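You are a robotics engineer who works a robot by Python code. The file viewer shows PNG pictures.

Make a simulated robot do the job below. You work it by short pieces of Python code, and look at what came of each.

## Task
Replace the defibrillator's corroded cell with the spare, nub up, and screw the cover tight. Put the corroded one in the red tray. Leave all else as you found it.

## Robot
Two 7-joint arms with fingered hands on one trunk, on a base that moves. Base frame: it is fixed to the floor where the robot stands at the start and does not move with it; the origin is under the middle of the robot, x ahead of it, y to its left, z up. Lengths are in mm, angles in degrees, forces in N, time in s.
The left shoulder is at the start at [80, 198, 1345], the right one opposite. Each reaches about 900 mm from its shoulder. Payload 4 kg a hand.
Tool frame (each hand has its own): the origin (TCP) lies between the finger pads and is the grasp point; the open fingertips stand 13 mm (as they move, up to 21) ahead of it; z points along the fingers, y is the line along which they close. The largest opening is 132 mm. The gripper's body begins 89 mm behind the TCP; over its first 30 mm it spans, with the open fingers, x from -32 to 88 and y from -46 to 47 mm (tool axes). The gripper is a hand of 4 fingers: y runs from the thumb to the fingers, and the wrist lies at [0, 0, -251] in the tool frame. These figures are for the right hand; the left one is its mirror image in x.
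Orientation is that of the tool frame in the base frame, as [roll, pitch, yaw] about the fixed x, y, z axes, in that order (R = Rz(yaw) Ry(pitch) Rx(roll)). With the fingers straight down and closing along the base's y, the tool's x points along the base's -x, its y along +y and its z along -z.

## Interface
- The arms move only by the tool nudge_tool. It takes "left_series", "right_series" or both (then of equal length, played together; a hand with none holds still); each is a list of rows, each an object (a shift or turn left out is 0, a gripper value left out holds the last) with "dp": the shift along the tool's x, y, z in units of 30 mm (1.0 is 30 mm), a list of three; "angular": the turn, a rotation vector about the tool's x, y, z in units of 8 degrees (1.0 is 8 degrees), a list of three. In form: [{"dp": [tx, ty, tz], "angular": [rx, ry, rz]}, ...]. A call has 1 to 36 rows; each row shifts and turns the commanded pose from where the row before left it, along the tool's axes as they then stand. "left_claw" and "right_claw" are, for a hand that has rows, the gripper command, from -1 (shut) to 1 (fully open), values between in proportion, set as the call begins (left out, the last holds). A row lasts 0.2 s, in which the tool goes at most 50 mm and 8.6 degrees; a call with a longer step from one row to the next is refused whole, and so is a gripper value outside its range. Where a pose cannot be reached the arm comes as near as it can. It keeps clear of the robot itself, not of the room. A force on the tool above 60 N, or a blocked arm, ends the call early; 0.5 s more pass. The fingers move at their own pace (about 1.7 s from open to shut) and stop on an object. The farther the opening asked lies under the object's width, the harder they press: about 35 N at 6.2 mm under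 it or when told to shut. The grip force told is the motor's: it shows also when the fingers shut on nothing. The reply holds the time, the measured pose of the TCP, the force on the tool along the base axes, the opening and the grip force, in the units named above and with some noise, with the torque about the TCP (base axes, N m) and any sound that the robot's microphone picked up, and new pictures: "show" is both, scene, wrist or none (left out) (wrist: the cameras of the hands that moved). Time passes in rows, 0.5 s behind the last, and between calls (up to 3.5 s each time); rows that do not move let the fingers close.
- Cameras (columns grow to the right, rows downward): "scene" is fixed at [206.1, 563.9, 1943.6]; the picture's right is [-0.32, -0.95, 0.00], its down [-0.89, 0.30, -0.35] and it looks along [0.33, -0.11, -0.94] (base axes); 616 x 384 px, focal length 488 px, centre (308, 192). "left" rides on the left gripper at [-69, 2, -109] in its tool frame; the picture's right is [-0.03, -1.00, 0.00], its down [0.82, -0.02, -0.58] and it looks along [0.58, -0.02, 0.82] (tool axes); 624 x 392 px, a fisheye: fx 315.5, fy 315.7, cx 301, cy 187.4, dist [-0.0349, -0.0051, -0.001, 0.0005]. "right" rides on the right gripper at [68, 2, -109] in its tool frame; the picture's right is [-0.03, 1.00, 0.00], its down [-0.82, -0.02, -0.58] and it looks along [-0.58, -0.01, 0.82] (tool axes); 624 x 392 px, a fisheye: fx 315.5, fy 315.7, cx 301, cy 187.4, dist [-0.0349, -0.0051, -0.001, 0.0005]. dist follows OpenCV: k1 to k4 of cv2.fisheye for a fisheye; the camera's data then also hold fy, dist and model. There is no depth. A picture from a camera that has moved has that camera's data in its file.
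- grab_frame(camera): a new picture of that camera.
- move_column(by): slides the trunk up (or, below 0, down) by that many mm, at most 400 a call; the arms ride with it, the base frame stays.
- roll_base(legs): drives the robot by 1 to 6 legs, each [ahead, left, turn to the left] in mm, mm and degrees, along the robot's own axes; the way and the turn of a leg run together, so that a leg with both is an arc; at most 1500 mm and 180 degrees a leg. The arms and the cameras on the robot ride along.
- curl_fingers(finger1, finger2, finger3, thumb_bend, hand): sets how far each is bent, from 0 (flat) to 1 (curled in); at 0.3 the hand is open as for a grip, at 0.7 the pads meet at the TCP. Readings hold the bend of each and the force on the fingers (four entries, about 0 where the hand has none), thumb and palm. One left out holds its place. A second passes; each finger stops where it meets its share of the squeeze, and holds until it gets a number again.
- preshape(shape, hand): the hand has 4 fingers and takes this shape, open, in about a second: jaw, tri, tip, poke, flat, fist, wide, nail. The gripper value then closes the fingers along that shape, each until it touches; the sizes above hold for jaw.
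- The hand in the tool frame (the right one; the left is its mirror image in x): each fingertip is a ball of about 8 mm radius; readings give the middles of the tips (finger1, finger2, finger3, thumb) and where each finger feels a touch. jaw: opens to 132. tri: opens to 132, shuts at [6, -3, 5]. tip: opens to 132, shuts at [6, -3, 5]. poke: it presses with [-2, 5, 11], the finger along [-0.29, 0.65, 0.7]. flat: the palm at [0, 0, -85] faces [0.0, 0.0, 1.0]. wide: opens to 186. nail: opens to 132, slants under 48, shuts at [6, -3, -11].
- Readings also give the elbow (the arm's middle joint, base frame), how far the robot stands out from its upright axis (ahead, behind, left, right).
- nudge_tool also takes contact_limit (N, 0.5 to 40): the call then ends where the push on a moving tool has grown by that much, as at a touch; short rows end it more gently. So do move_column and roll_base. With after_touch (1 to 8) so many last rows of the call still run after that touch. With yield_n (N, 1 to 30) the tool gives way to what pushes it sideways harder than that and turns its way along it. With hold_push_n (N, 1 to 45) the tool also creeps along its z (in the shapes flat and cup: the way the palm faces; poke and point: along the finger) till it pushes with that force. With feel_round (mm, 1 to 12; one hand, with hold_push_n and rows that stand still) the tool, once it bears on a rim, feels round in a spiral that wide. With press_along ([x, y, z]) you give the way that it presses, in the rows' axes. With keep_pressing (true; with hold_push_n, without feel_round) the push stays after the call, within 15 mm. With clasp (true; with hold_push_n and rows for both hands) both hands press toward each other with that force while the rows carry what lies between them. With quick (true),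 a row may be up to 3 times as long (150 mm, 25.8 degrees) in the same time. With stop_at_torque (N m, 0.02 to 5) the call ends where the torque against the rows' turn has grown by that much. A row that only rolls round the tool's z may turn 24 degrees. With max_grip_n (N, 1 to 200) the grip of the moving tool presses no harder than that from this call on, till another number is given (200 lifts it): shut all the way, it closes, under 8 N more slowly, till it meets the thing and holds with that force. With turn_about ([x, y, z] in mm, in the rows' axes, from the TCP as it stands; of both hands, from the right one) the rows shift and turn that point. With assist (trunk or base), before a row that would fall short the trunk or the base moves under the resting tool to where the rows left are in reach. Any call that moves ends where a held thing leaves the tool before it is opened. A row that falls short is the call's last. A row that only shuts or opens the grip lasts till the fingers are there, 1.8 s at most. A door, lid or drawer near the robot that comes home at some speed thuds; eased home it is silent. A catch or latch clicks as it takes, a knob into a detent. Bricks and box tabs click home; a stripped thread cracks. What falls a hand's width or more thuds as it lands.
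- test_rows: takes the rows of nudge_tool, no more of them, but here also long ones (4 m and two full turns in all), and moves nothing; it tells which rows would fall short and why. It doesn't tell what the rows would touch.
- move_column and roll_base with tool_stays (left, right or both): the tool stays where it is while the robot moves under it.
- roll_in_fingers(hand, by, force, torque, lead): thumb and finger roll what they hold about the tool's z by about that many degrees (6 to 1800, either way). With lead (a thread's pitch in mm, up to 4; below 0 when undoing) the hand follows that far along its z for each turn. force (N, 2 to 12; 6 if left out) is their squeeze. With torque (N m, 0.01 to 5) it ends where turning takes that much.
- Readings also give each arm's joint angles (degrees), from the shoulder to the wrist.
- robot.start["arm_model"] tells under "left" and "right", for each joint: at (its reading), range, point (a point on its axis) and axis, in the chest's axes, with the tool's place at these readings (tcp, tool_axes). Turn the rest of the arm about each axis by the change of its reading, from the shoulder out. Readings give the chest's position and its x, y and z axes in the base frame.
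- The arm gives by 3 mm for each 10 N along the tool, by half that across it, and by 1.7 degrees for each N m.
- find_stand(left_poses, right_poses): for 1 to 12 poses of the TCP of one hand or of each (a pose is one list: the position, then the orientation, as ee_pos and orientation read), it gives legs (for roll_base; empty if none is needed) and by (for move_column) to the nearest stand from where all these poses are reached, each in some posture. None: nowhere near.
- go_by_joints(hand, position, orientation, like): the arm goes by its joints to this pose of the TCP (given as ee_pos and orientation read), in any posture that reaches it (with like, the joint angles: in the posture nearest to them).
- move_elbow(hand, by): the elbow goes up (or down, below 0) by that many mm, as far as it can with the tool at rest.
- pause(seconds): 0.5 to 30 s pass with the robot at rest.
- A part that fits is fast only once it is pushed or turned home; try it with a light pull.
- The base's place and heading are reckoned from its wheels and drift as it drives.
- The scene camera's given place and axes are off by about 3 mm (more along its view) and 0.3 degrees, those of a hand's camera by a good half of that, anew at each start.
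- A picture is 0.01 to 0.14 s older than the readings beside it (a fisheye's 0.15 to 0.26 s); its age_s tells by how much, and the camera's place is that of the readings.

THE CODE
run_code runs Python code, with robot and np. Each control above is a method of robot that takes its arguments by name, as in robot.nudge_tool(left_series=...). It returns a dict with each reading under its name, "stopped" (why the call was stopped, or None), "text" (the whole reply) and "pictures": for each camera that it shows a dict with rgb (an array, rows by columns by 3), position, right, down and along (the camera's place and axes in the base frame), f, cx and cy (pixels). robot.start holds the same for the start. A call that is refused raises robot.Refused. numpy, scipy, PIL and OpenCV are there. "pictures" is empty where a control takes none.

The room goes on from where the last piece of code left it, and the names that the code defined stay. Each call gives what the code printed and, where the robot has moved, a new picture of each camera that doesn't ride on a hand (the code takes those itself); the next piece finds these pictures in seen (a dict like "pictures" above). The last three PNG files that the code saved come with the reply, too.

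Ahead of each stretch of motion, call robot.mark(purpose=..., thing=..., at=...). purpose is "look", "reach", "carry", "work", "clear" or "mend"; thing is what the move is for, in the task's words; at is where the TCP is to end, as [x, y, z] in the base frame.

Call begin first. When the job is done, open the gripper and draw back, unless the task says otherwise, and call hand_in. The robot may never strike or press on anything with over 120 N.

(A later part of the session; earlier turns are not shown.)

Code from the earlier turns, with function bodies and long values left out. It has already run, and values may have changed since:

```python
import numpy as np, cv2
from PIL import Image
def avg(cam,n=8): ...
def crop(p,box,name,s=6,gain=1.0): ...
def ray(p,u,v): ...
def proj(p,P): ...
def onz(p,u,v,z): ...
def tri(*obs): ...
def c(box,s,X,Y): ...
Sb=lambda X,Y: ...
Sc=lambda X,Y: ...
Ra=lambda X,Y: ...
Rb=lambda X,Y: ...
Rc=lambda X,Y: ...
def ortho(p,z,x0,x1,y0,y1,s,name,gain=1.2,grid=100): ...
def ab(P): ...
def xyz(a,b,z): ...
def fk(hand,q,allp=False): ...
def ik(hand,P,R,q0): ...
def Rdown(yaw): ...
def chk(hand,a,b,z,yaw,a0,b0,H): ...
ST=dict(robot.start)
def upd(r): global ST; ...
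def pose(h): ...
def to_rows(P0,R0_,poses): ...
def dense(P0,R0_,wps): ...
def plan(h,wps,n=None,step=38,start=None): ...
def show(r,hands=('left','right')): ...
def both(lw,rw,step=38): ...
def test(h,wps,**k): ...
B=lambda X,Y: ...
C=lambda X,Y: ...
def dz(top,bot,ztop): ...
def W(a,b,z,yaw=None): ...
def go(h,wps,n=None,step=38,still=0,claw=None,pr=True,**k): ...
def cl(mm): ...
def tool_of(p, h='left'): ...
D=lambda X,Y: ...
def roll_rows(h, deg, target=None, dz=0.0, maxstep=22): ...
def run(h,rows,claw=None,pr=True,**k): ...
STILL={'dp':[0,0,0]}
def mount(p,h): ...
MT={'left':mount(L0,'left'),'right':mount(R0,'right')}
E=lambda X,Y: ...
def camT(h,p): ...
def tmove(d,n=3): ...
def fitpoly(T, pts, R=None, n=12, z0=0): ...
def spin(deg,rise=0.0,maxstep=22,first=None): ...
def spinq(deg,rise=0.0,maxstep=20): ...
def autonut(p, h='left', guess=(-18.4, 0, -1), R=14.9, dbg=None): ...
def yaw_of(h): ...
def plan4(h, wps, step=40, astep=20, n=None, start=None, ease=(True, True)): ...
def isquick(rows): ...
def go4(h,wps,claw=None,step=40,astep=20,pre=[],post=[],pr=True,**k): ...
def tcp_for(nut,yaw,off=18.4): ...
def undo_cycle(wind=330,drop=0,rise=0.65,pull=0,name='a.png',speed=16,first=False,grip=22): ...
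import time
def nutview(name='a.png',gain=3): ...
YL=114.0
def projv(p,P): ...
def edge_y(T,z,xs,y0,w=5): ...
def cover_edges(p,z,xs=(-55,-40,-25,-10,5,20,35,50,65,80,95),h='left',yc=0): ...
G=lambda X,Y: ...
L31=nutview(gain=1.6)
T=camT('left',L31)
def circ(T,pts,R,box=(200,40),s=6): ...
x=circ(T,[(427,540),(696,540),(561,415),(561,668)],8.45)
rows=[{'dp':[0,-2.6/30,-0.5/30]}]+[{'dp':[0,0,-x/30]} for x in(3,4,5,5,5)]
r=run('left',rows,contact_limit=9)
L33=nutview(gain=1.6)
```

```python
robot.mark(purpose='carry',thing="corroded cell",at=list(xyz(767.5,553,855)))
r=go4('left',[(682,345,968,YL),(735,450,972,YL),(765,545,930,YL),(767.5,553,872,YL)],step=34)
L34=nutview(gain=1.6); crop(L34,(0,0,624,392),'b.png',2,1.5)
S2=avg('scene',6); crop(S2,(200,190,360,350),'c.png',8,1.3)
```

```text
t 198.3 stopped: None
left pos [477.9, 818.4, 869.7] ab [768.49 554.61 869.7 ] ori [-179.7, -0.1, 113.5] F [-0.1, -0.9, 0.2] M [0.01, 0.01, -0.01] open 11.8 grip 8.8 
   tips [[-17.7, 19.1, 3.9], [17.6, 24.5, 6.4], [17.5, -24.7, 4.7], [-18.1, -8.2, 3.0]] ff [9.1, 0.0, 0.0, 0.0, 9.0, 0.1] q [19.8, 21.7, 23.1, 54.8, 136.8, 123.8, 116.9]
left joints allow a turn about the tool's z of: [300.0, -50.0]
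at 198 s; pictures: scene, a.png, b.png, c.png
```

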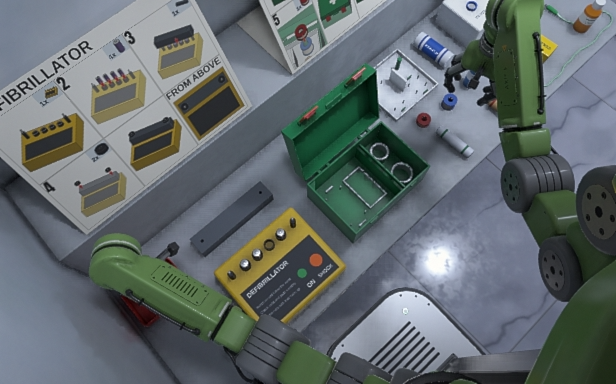

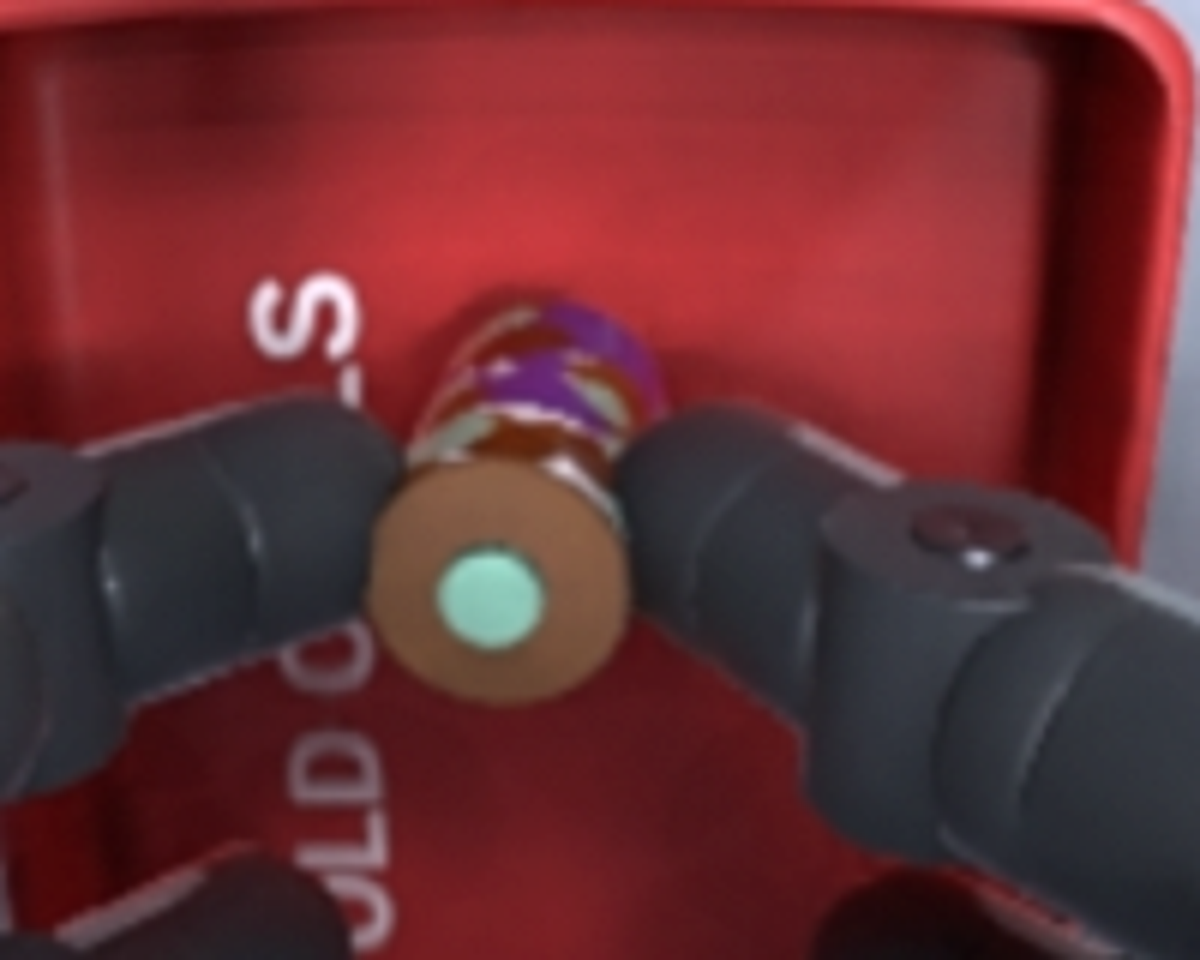

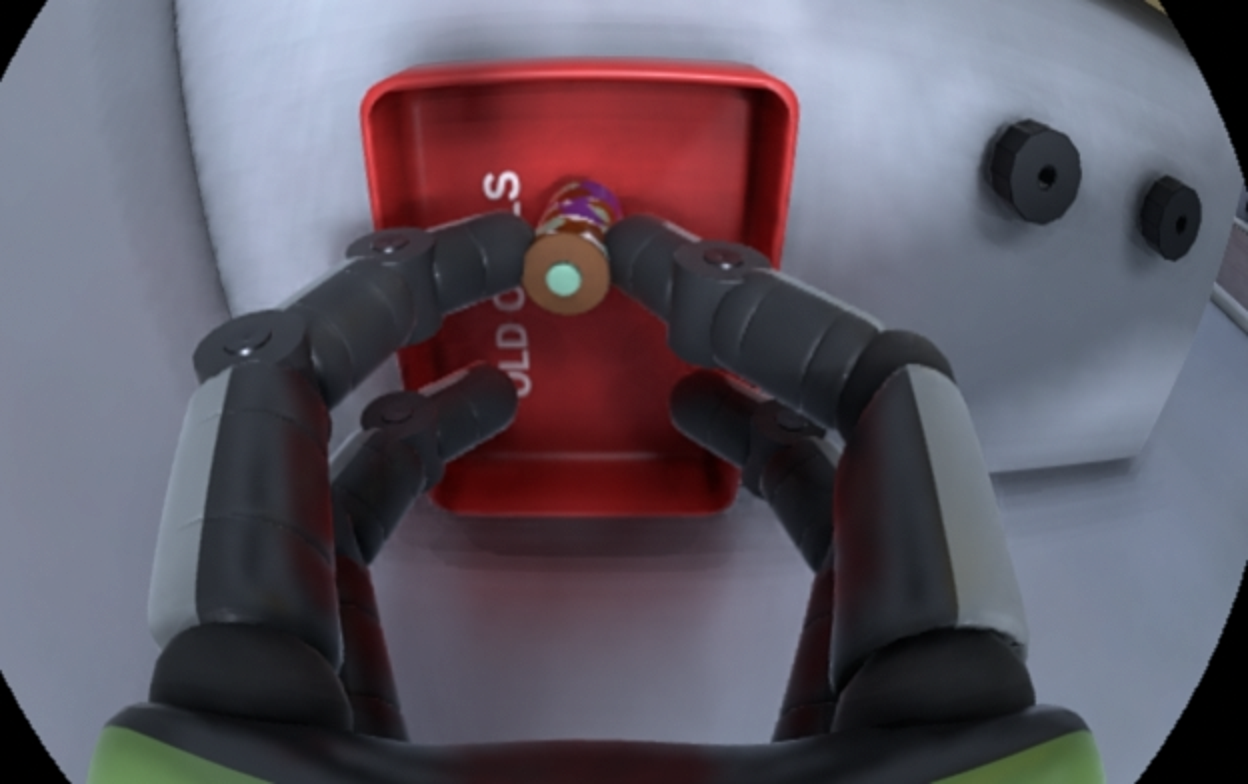

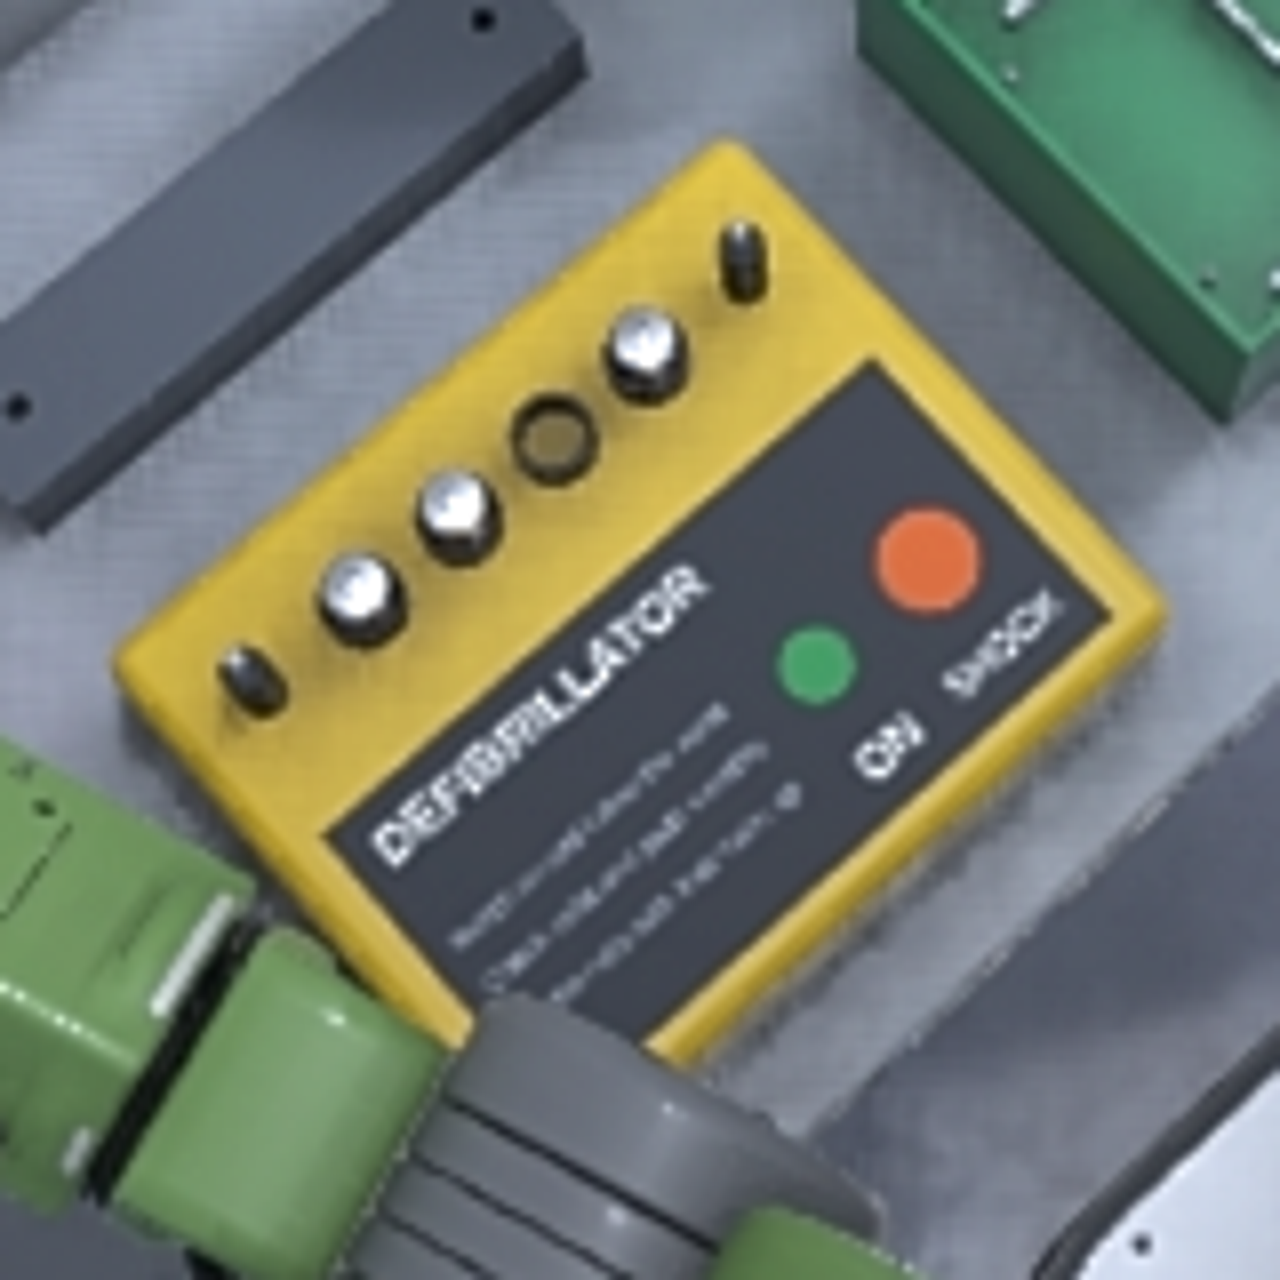

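```python
r=run('left',[{'dp':[0,0,3.5/30]}]*3+[{'dp':[0,0,2/30]}]*5,contact_limit=3.5)
robot.mark(purpose='clear',thing="corroded cell",at=list(xyz(767.5,550,930)))
r=run('left',[STILL],claw=cl(40),pr=False); print(r['left_fingertips'],r['left_shape'])
r=go4('left',[(768,552,930,YL)],claw=cl(62),step=32)
L35=nutview(gain=1.6); crop(L35,(0,0,624,392),'b.png',2,1.5)
R3=avg('right',8); crop(R3,(190,205,270,275),'c.png',12,1.2)
```

```text
t 200.6 stopped: stopped in row 8 (left hand): the force on the tool changed by as much as was asked; the commanded pose now lies on the row's line, as far along as the tool got
left pos [477.5, 816.7, 853.6] ab [767.44 553.22 853.6 ] ori [-179.8, 0.0, 113.5] F [-0.4, -0.1, 2.2] M [-0.05, 0.0, -0.01] open 11.7 grip 9.0 
   tips [[-17.7, 19.1, 3.9], [17.6, 24.5, 6.4], [17.5, -24.7, 4.7], [-18.1, -8.2, 3.0]] ff [9.1, 0.0, 0.1, 0.0, 9.4, 0.0] q [19.7, 22.3, 20.8, 54.3, 138.9, 120.4, 119.0]
left joints allow a turn about the tool's z of: [300.0, -50.0] | stopped in row 8 (left hand): the force on the tool changed by as much as was asked; the commanded pose now lies on the row's line, as far along as the tool got
[[-17.5, 28.0, 4.8], [18.6, 28.4, 5.4], [18.7, -32.2, 4.7], [-18.0, -28.2, 4.8]] jaw
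t 204.1 stopped: None
left pos [478.9, 817.4, 930.1] ab [769.   553.29 930.1 ] ori [-180.0, -0.1, 114.2] F [0.8, 0.2, -0.5] M [0.02, 0.02, -0.03] open 61.8 grip 0.1 
   tips [[-17.8, 40.0, 4.8], [17.9, 39.2, 5.3], [18.1, -39.5, 4.9], [-17.8, -38.9, 4.6]] ff [0.0, 0.0, 0.0, 0.0, 0.0, 0.0] q [19.7, 20.0, 31.8, 57.3, 126.0, 139.9, 106.7]
left joints allow a turn about the tool's z of: [290.0, -70.0]
at 204 s; pictures: scene, a.png, b.png, c.png
```

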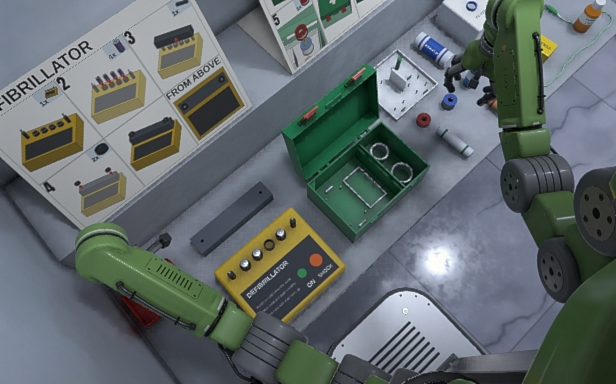

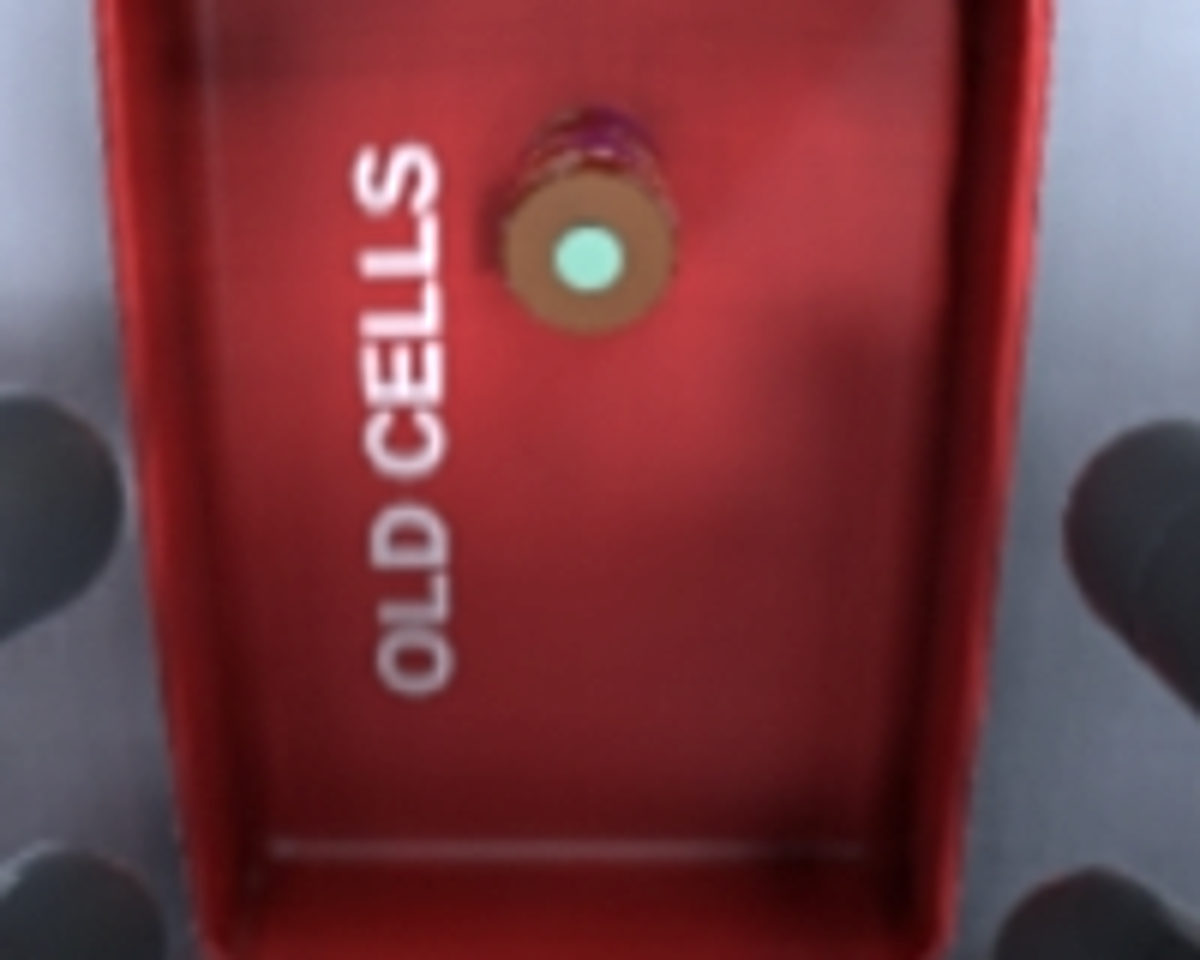

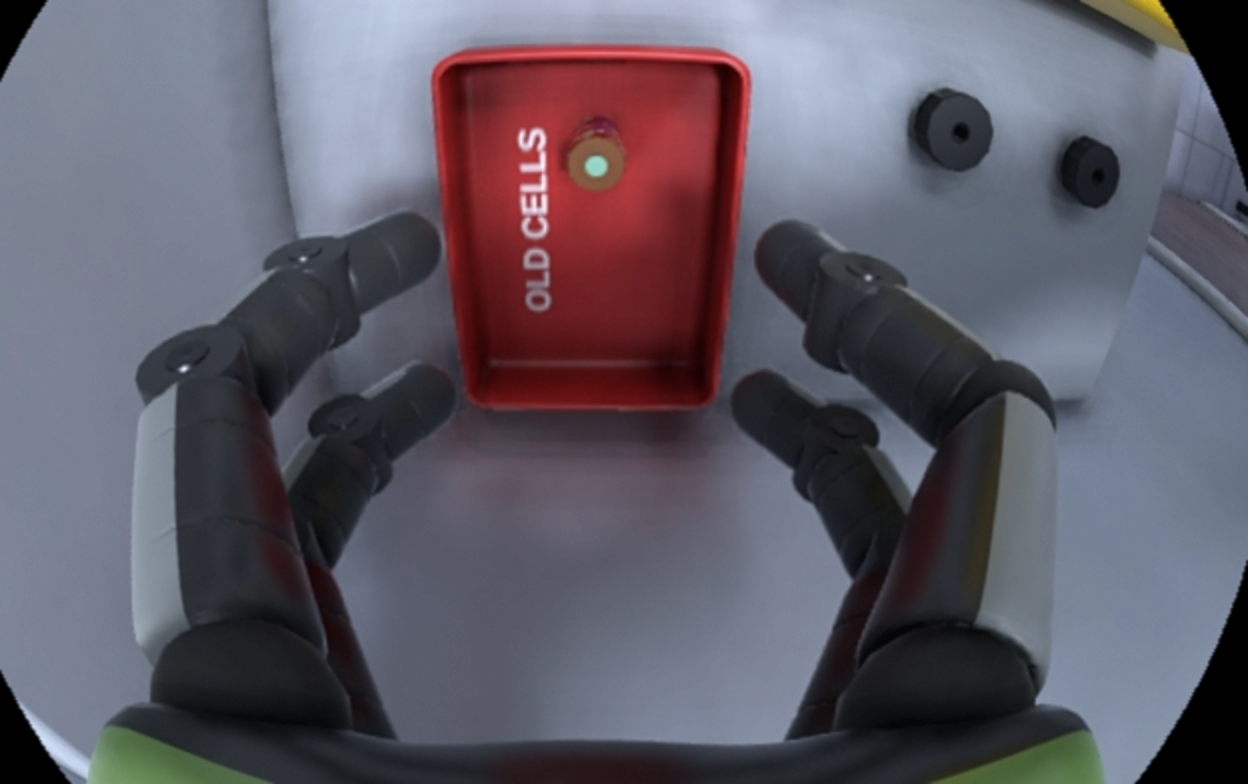

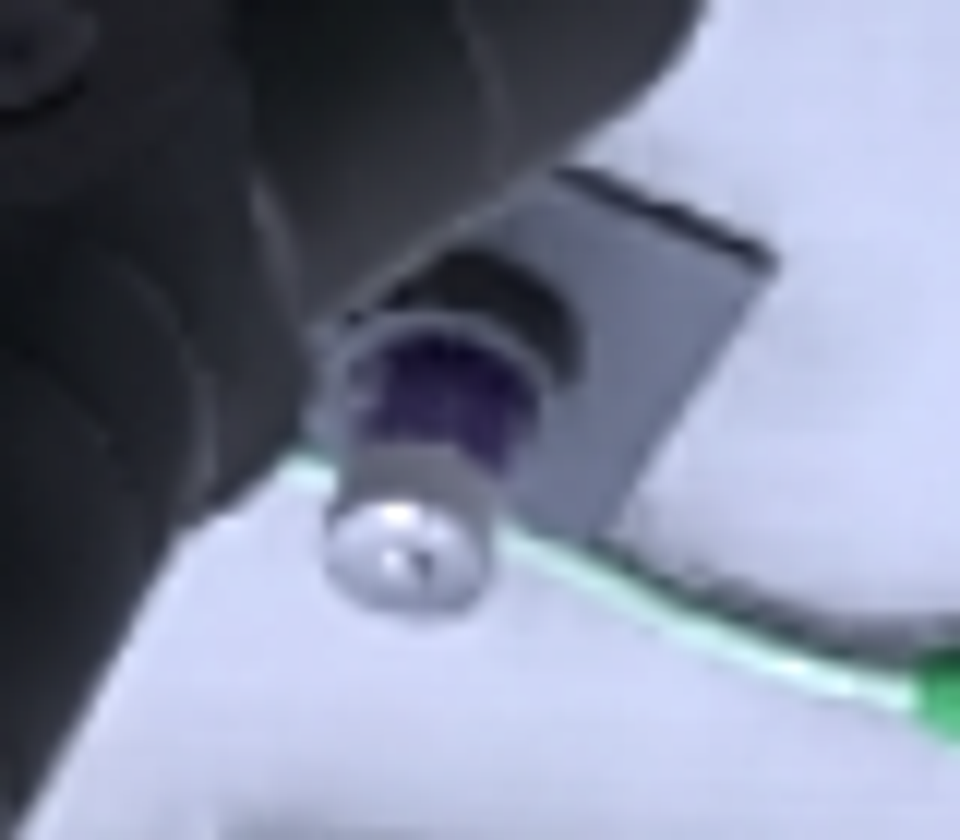

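```python
sp=ab(onz(R3,190+408/12,205+560/12,857)); print('spare',sp,'plate corner',ab(onz(R3,190+778/12,205+265/12,824)),'bottle top',ab(onz(R3,617/2,533/2,922)))
robot.mark(purpose='reach',thing="spare cell",at=list(xyz(sp[0],sp[1]-18.2,854)))
r=go4('right',[(600,-400,980,118),(sp[0],sp[1]-16,935,114),(sp[0],sp[1]-18.2,888,114)],claw=cl(36),step=36,astep=8)
def rview(name='a.png',gain=1.3):
    time.sleep(0.6); robot.grab_frame(camera='right')
    p=avg('right',6); crop(p,(200,40,400,200),name,6,gain); return p
R4=rview(); crop(R4,(0,0,624,392),'b.png',2,1.2)
```

```text
spare [ 598.02 -450.73  857.  ] plate corner [ 627.14 -431.06  824.  ] bottle top [ 672.41 -371.1   922.  ]
t 206.8 stopped: None
right pos [738.2, -188.1, 886.4] ab [ 598.7  -471.05  886.4 ] ori [-179.9, -0.3, 114.1] F [-0.1, 0.0, 0.2] M [-0.01, 0.0, 0.0] open 35.7 grip 0.0 
   tips [[18.6, 26.6, 5.0], [-18.6, 25.3, 5.1], [-17.4, -26.5, 5.4], [18.0, -25.9, 5.4]] ff [0.1, 0.1, 0.0, 0.0, 0.0, 0.0] q [55.5, 30.5, 27.7, 36.8, 141.0, 116.8, 85.0]
right joints allow a turn about the tool's z of: [90.0, -260.0]
at 207 s; pictures: scene, a.png, b.png
```

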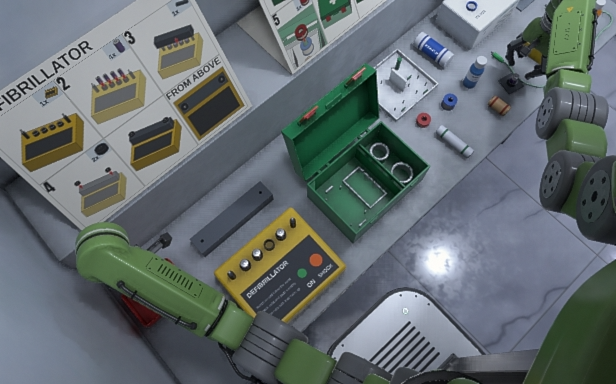

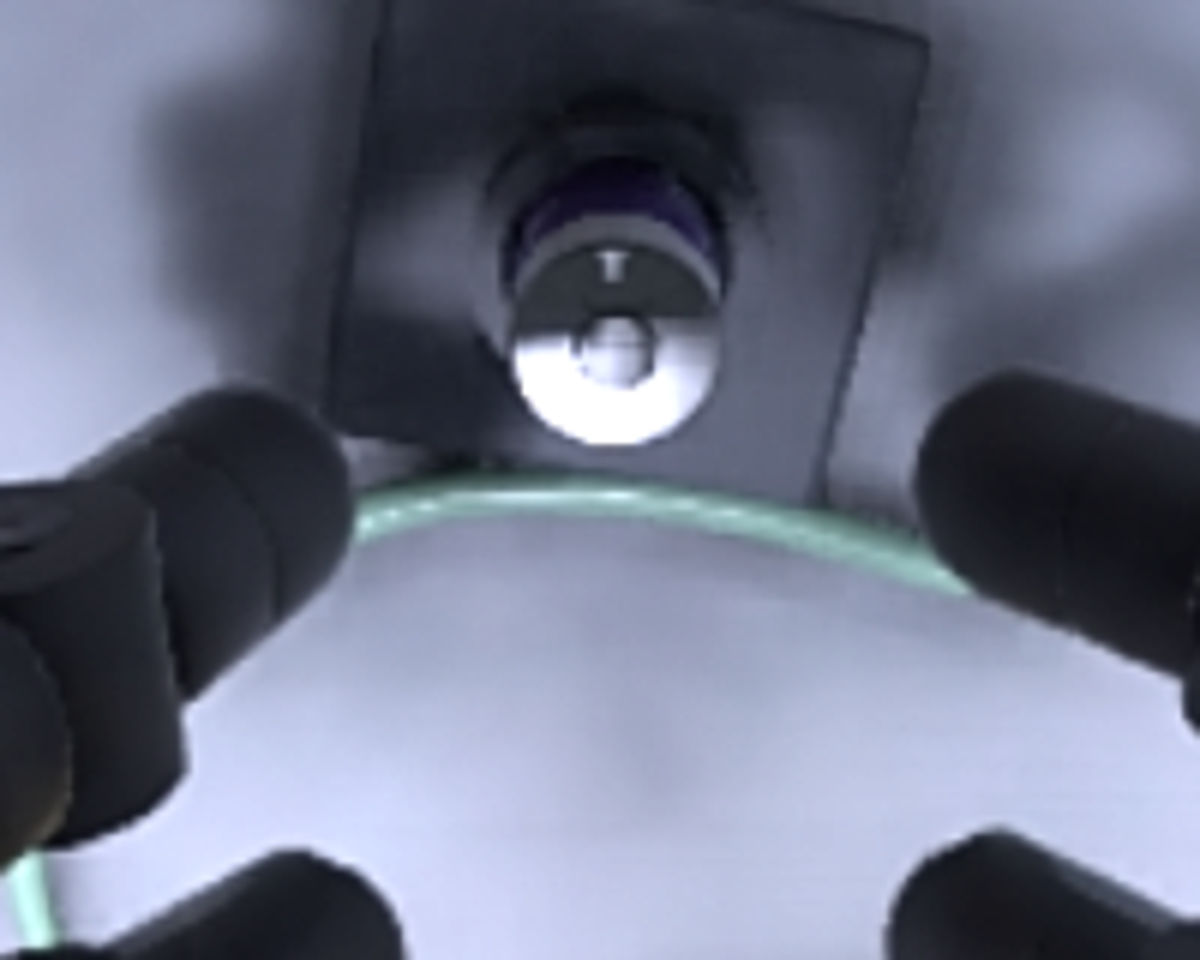

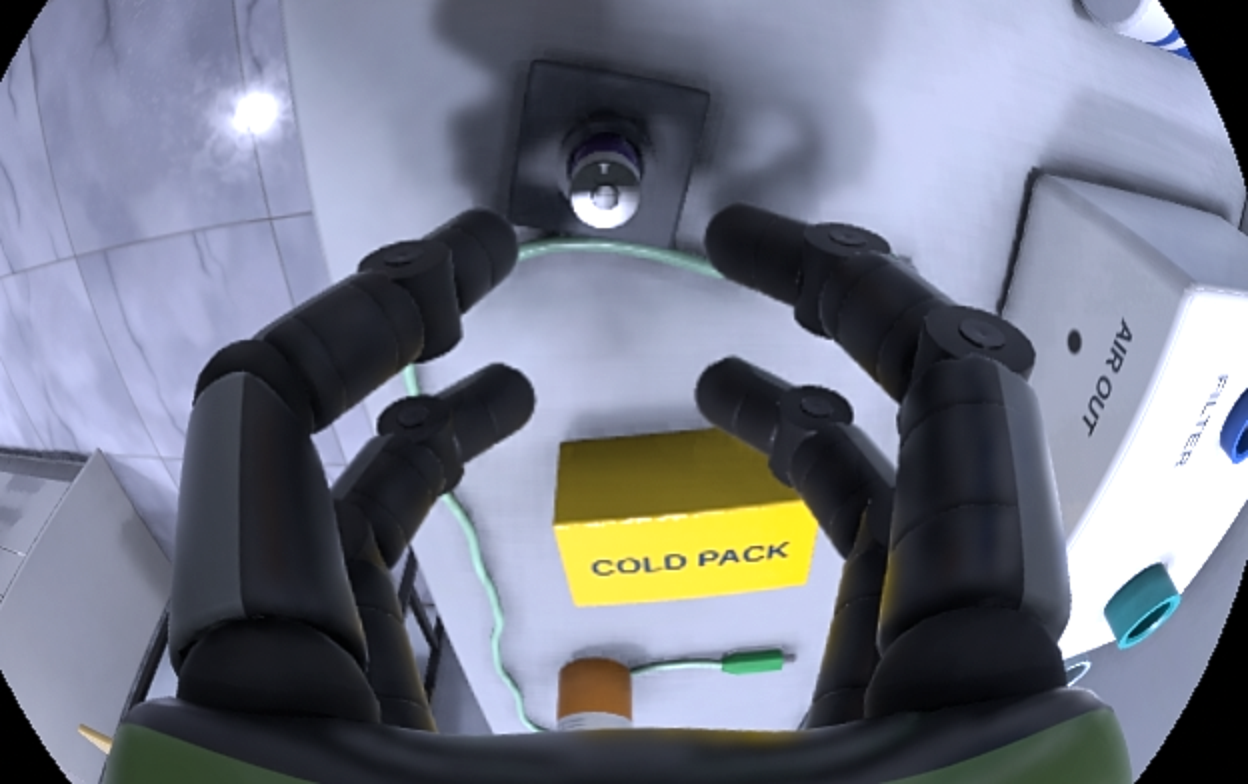

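```python
def overlay(p,h,tips,name,gain=2.0):
    T=camT(h,p); im=cv2.resize(np.clip(p['rgb']*float(gain),0,255).astype(np.uint8),None,fx=5,fy=5,interpolation=cv2.INTER_CUBIC)
    for t in tips:
        t=np.array(t,float); d=t-T['position']; d/=np.linalg.norm(d); e1=np.cross(d,[0,1,0]); e1/=np.linalg.norm(e1); e2=np.cross(d,e1)
        for a in np.linspace(0,2*np.pi,60):
            uv=proj(T,t+7.5*(np.cos(a)*e1+np.sin(a)*e2))*5; cv2.circle(im,(int(uv[0]),int(uv[1])),1,(255,255,0),-1)
    Image.fromarray(im[400:1200,900:2150]).save(name)
overlay(R4,'right',[[18.2,26,5],[-18.2,26,5],[-18.2,-26,5],[18.2,-26,5]],'a.png',2.5)
overlay(L31,'left',[[18.2,25,5],[-18.2,25,5],[-18.2,-25,5],[18.2,-25,5]],'b.png',2.5)
T=camT('right',R4)
print(circ(T,[(509,340),(720,345),(615,243),(612,448)],8.45))
P,e=tri((R3,190+408/12,205+560/12),(R4,*c((200,40),6,614,345))); print(ab(P),e)
for z in(27,29,31): print(onz(T,*c((200,40),6,614,343),z))
```

```text
[19.62  1.4  32.34]
[ 598.71 -451.26  856.5 ] [0.7, 0.7]
[21.81  1.39 27.  ]
[21.13  1.38 29.  ]
[20.45  1.38 31.  ]
at 207 s; pictures: a.png, b.png
```

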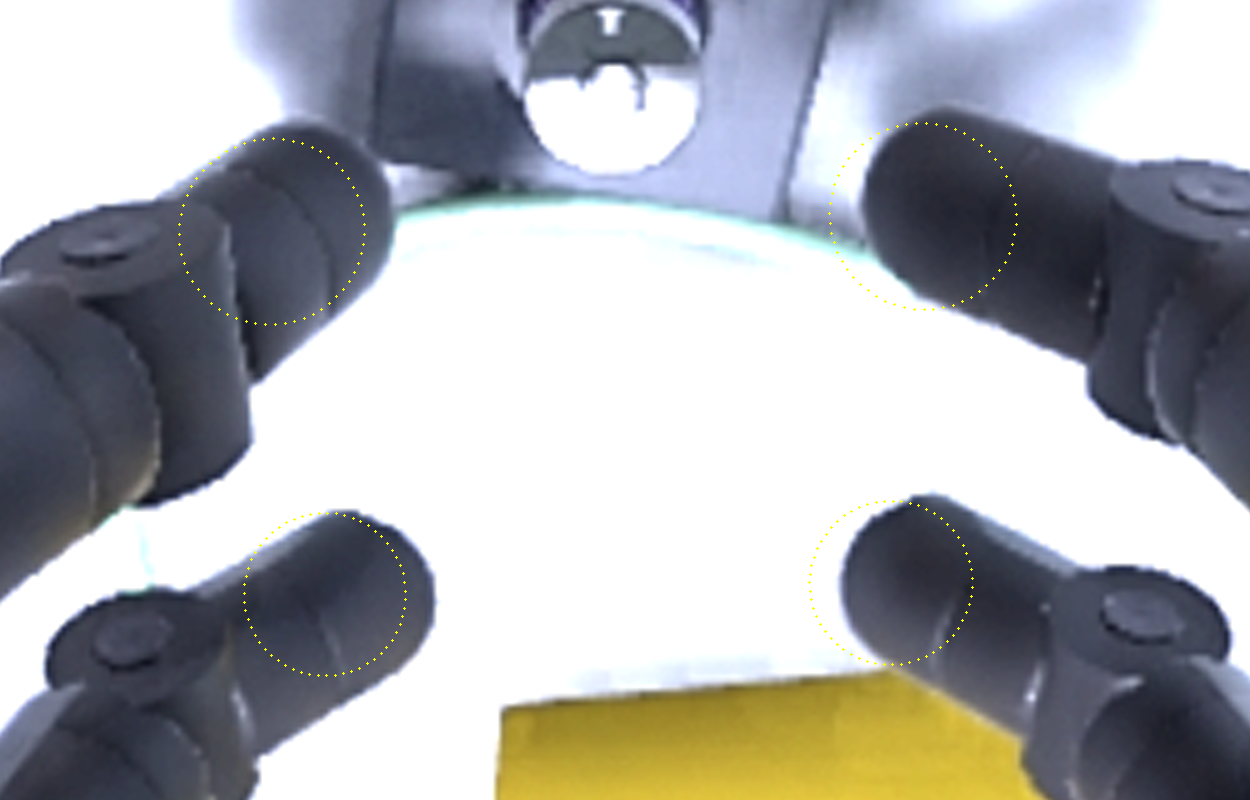

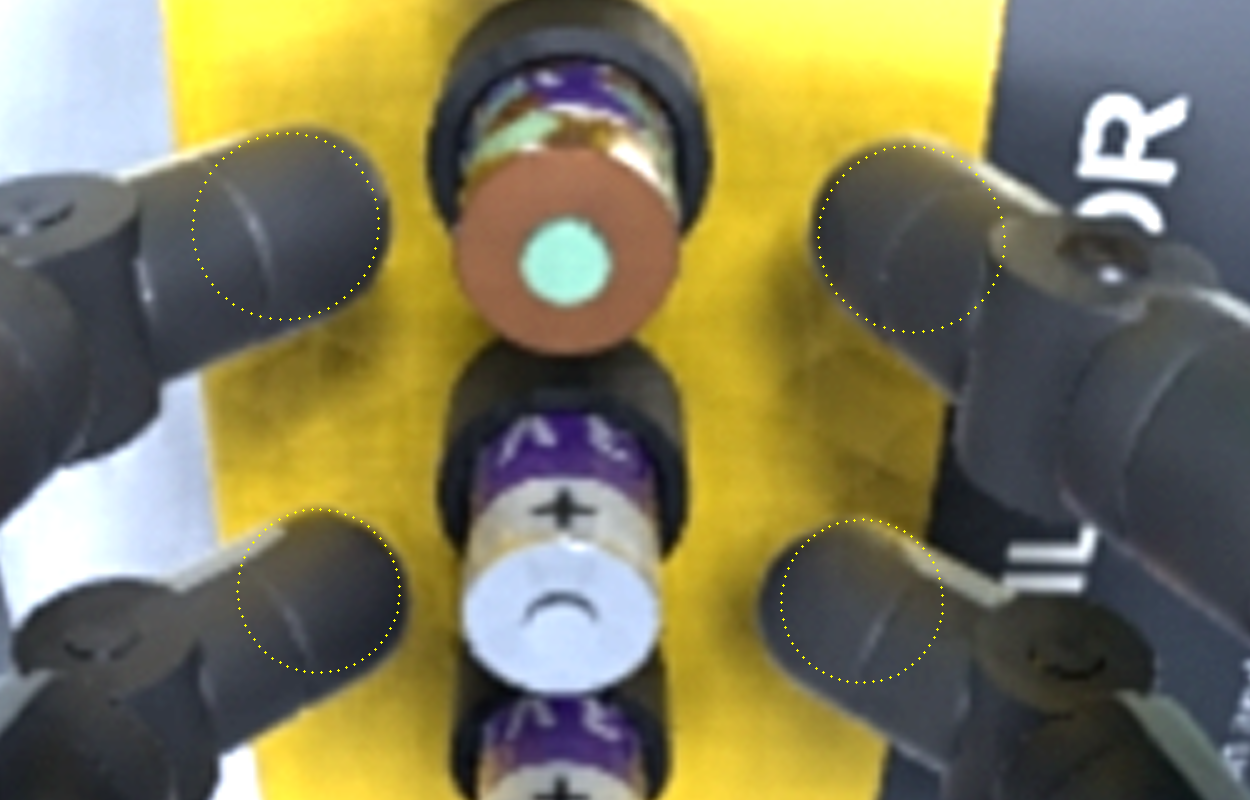

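```python
MT['right']=(np.array([67.6,-0.75,-109.]),MT['right'][1])
r=run('right',tmove([1.3,-1.05,33.2],4),claw=cl(32),max_grip_n=16)
R5=rview()
```

```text
t 207.9 stopped: None
right pos [734.2, -186.5, 854.1] ab [ 595.69 -467.96  854.1 ] ori [-179.9, -0.2, 114.2] F [-0.1, -0.7, 0.8] M [-0.02, -0.01, 0.01] open 32.2 grip 0.1 
   tips [[17.9, 23.3, 5.5], [-17.5, 23.3, 5.1], [-18.2, -24.5, 5.3], [18.4, -23.3, 5.6]] ff [0.0, 0.1, 0.1, 0.0, 0.0, 0.1] q [55.4, 31.3, 22.9, 37.4, 143.7, 111.8, 87.6]
right joints allow a turn about the tool's z of: [80.0, -260.0]
at 208 s; pictures: scene, a.png
```

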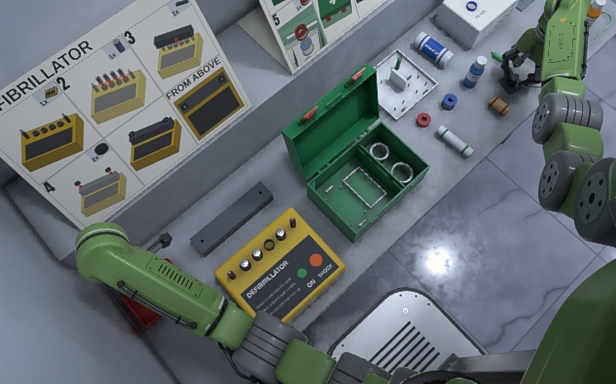

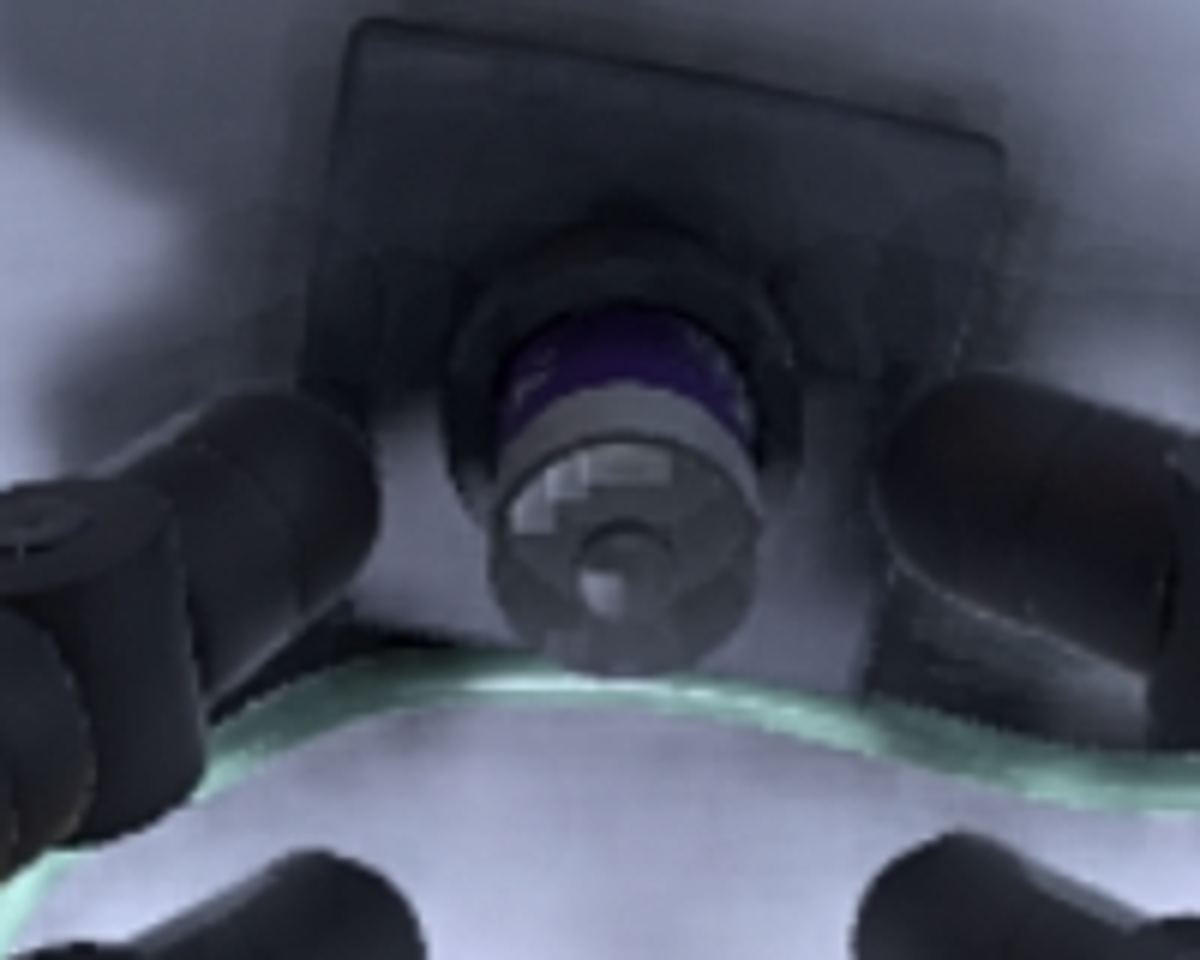

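```python
T=camT('right',R5); x=circ(T,[(488,552),(760,556),(624,432),(622,678)],8.45); print(x, [onz(T,*c((200,40),6,624,553),z) for z in(-2,-4)])
r=run('right',[STILL]*4,claw=-1,max_grip_n=16); print(r.get('right_touch'),r['right_bend'],r.get('right_mean force'))
R6=rview(gain=1.8)
```

```text
[17.14 -0.69 -2.91] [array([17.1 , -0.69, -2.  ]), array([18.05, -0.69, -4.  ])]
t 209.8 stopped: None
right pos [734.3, -186.5, 853.6] ab [ 595.78 -468.    853.6 ] ori [-180.0, -0.2, 114.2] F [-0.1, -1.0, 0.3] M [0.01, 0.0, 0.02] open 9.0 grip 16.1 
   tips [[18.0, 12.6, 3.6], [-17.5, 4.3, 4.4], [-17.4, -6.9, 4.7], [18.2, -14.7, 5.3]] ff [9.9, 0.0, 0.1, 0.1, 10.3, 0.0] q [55.4, 31.4, 22.8, 37.3, 143.7, 111.7, 87.7]
right joints allow a turn about the tool's z of: [80.0, -260.0]
[[17.2, 8.0, 4.2], None, None, [18.3, -8.8, 4.6]] [0.67, 0.72, 0.71, 0.65] [-0.09, 0.01, -0.02]
at 210 s; pictures: scene, a.png
```

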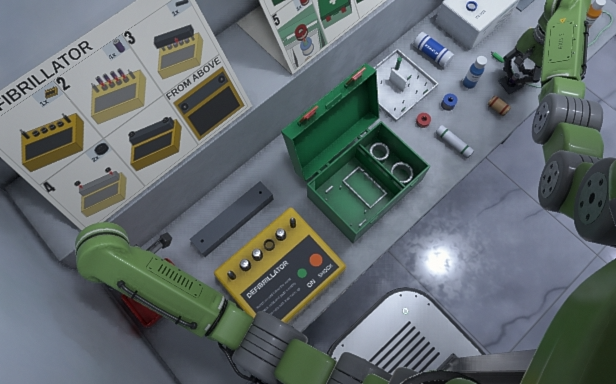

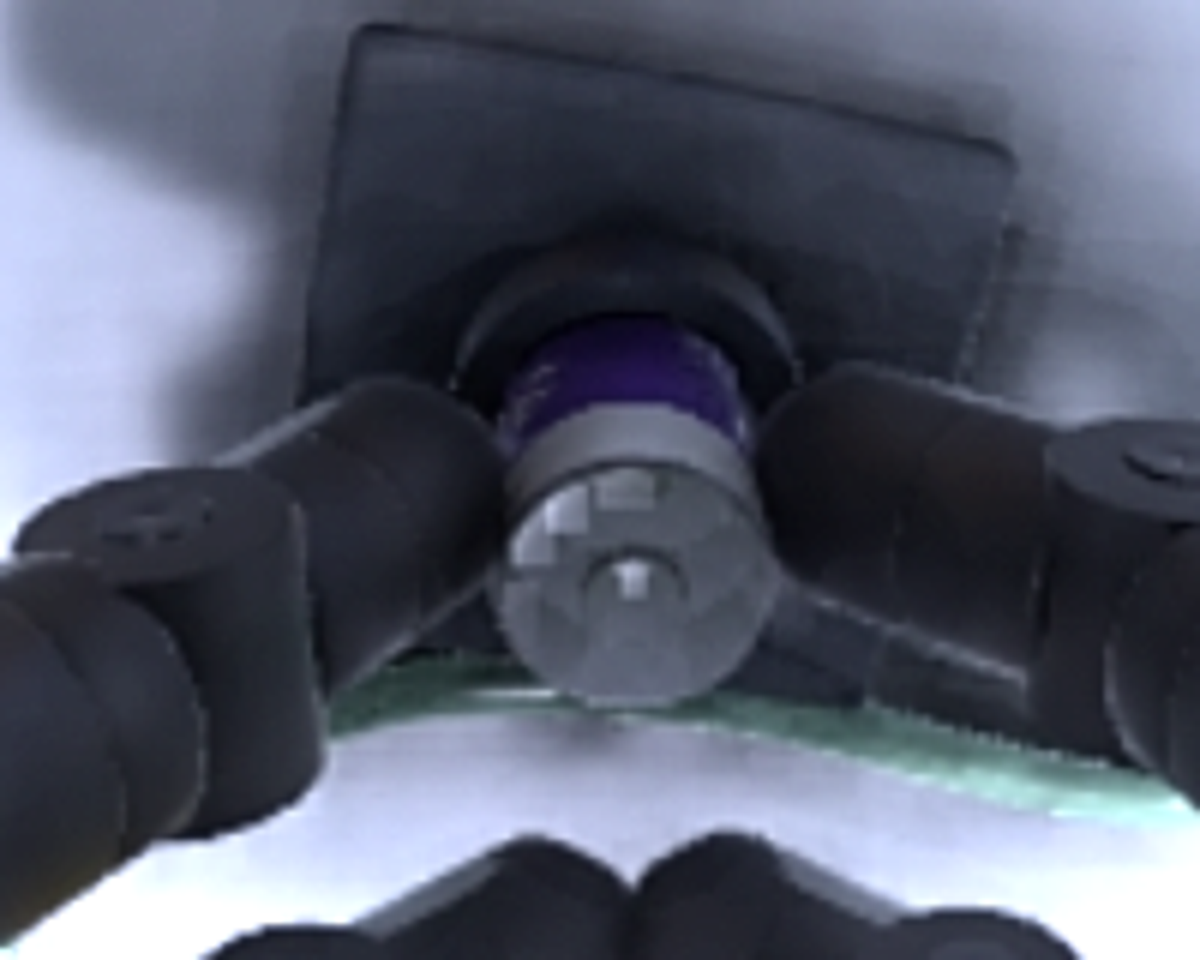

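```python
r=upd(robot.curl_fingers(finger2=0.6,finger3=0.6,hand='right')); show(r,['right']); print(r.get('right_touch'),r['right_bend'],r['right_shape'])
R7=rview(gain=1.8)
```

```text
t 210.8 stopped: None
right pos [734.3, -186.5, 853.6] ab [ 595.78 -468.    853.6 ] ori [-180.0, -0.2, 114.2] F [-1.0, 0.2, -0.1] M [0.03, 0.02, 0.01] open 11.5 grip 12.8 
   tips [[18.0, 12.6, 3.6], [-17.7, 14.4, 3.5], [-17.9, -18.5, 5.0], [18.2, -14.7, 5.3]] ff [13.3, 0.0, 0.0, 0.1, 13.5, 0.0] q [55.4, 31.4, 22.8, 37.3, 143.7, 111.7, 87.7]
[[16.6, 8.4, 3.6], None, None, [18.5, -8.9, 5.6]] [0.68, 0.67, 0.64, 0.66] fingers
at 211 s; pictures: scene, a.png
```

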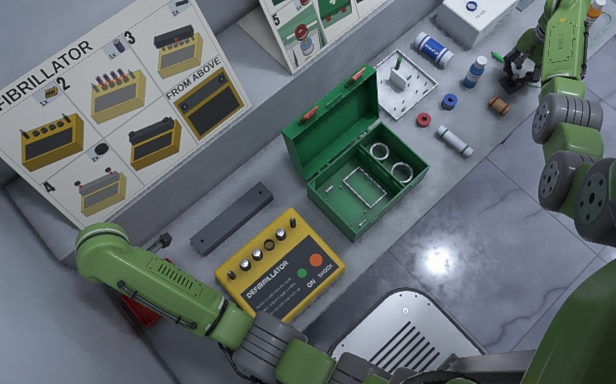

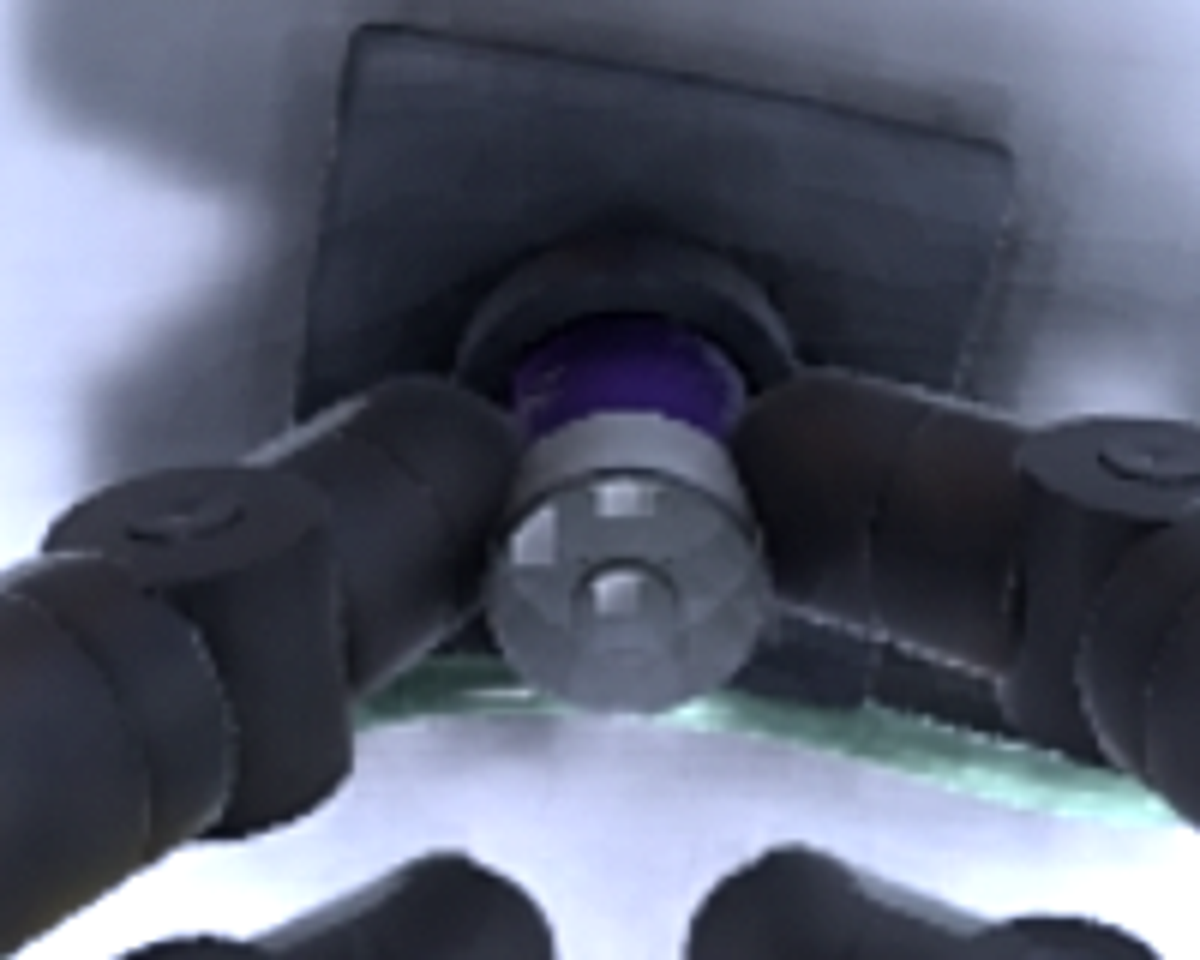

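```python
time.sleep(1.0)
R8=rview(gain=2.2); overlay(R8,'right',ST['right_fingertips'],'b.png',2.5); print(R8['age_s'])
T=camT('right',R8); print(circ(T,[(486,590),(770,595),(625,468),(627,716)],8.45))
```

```text
0.211
[16.65 -0.5  -7.11]
at 211 s; pictures: a.png, b.png
```

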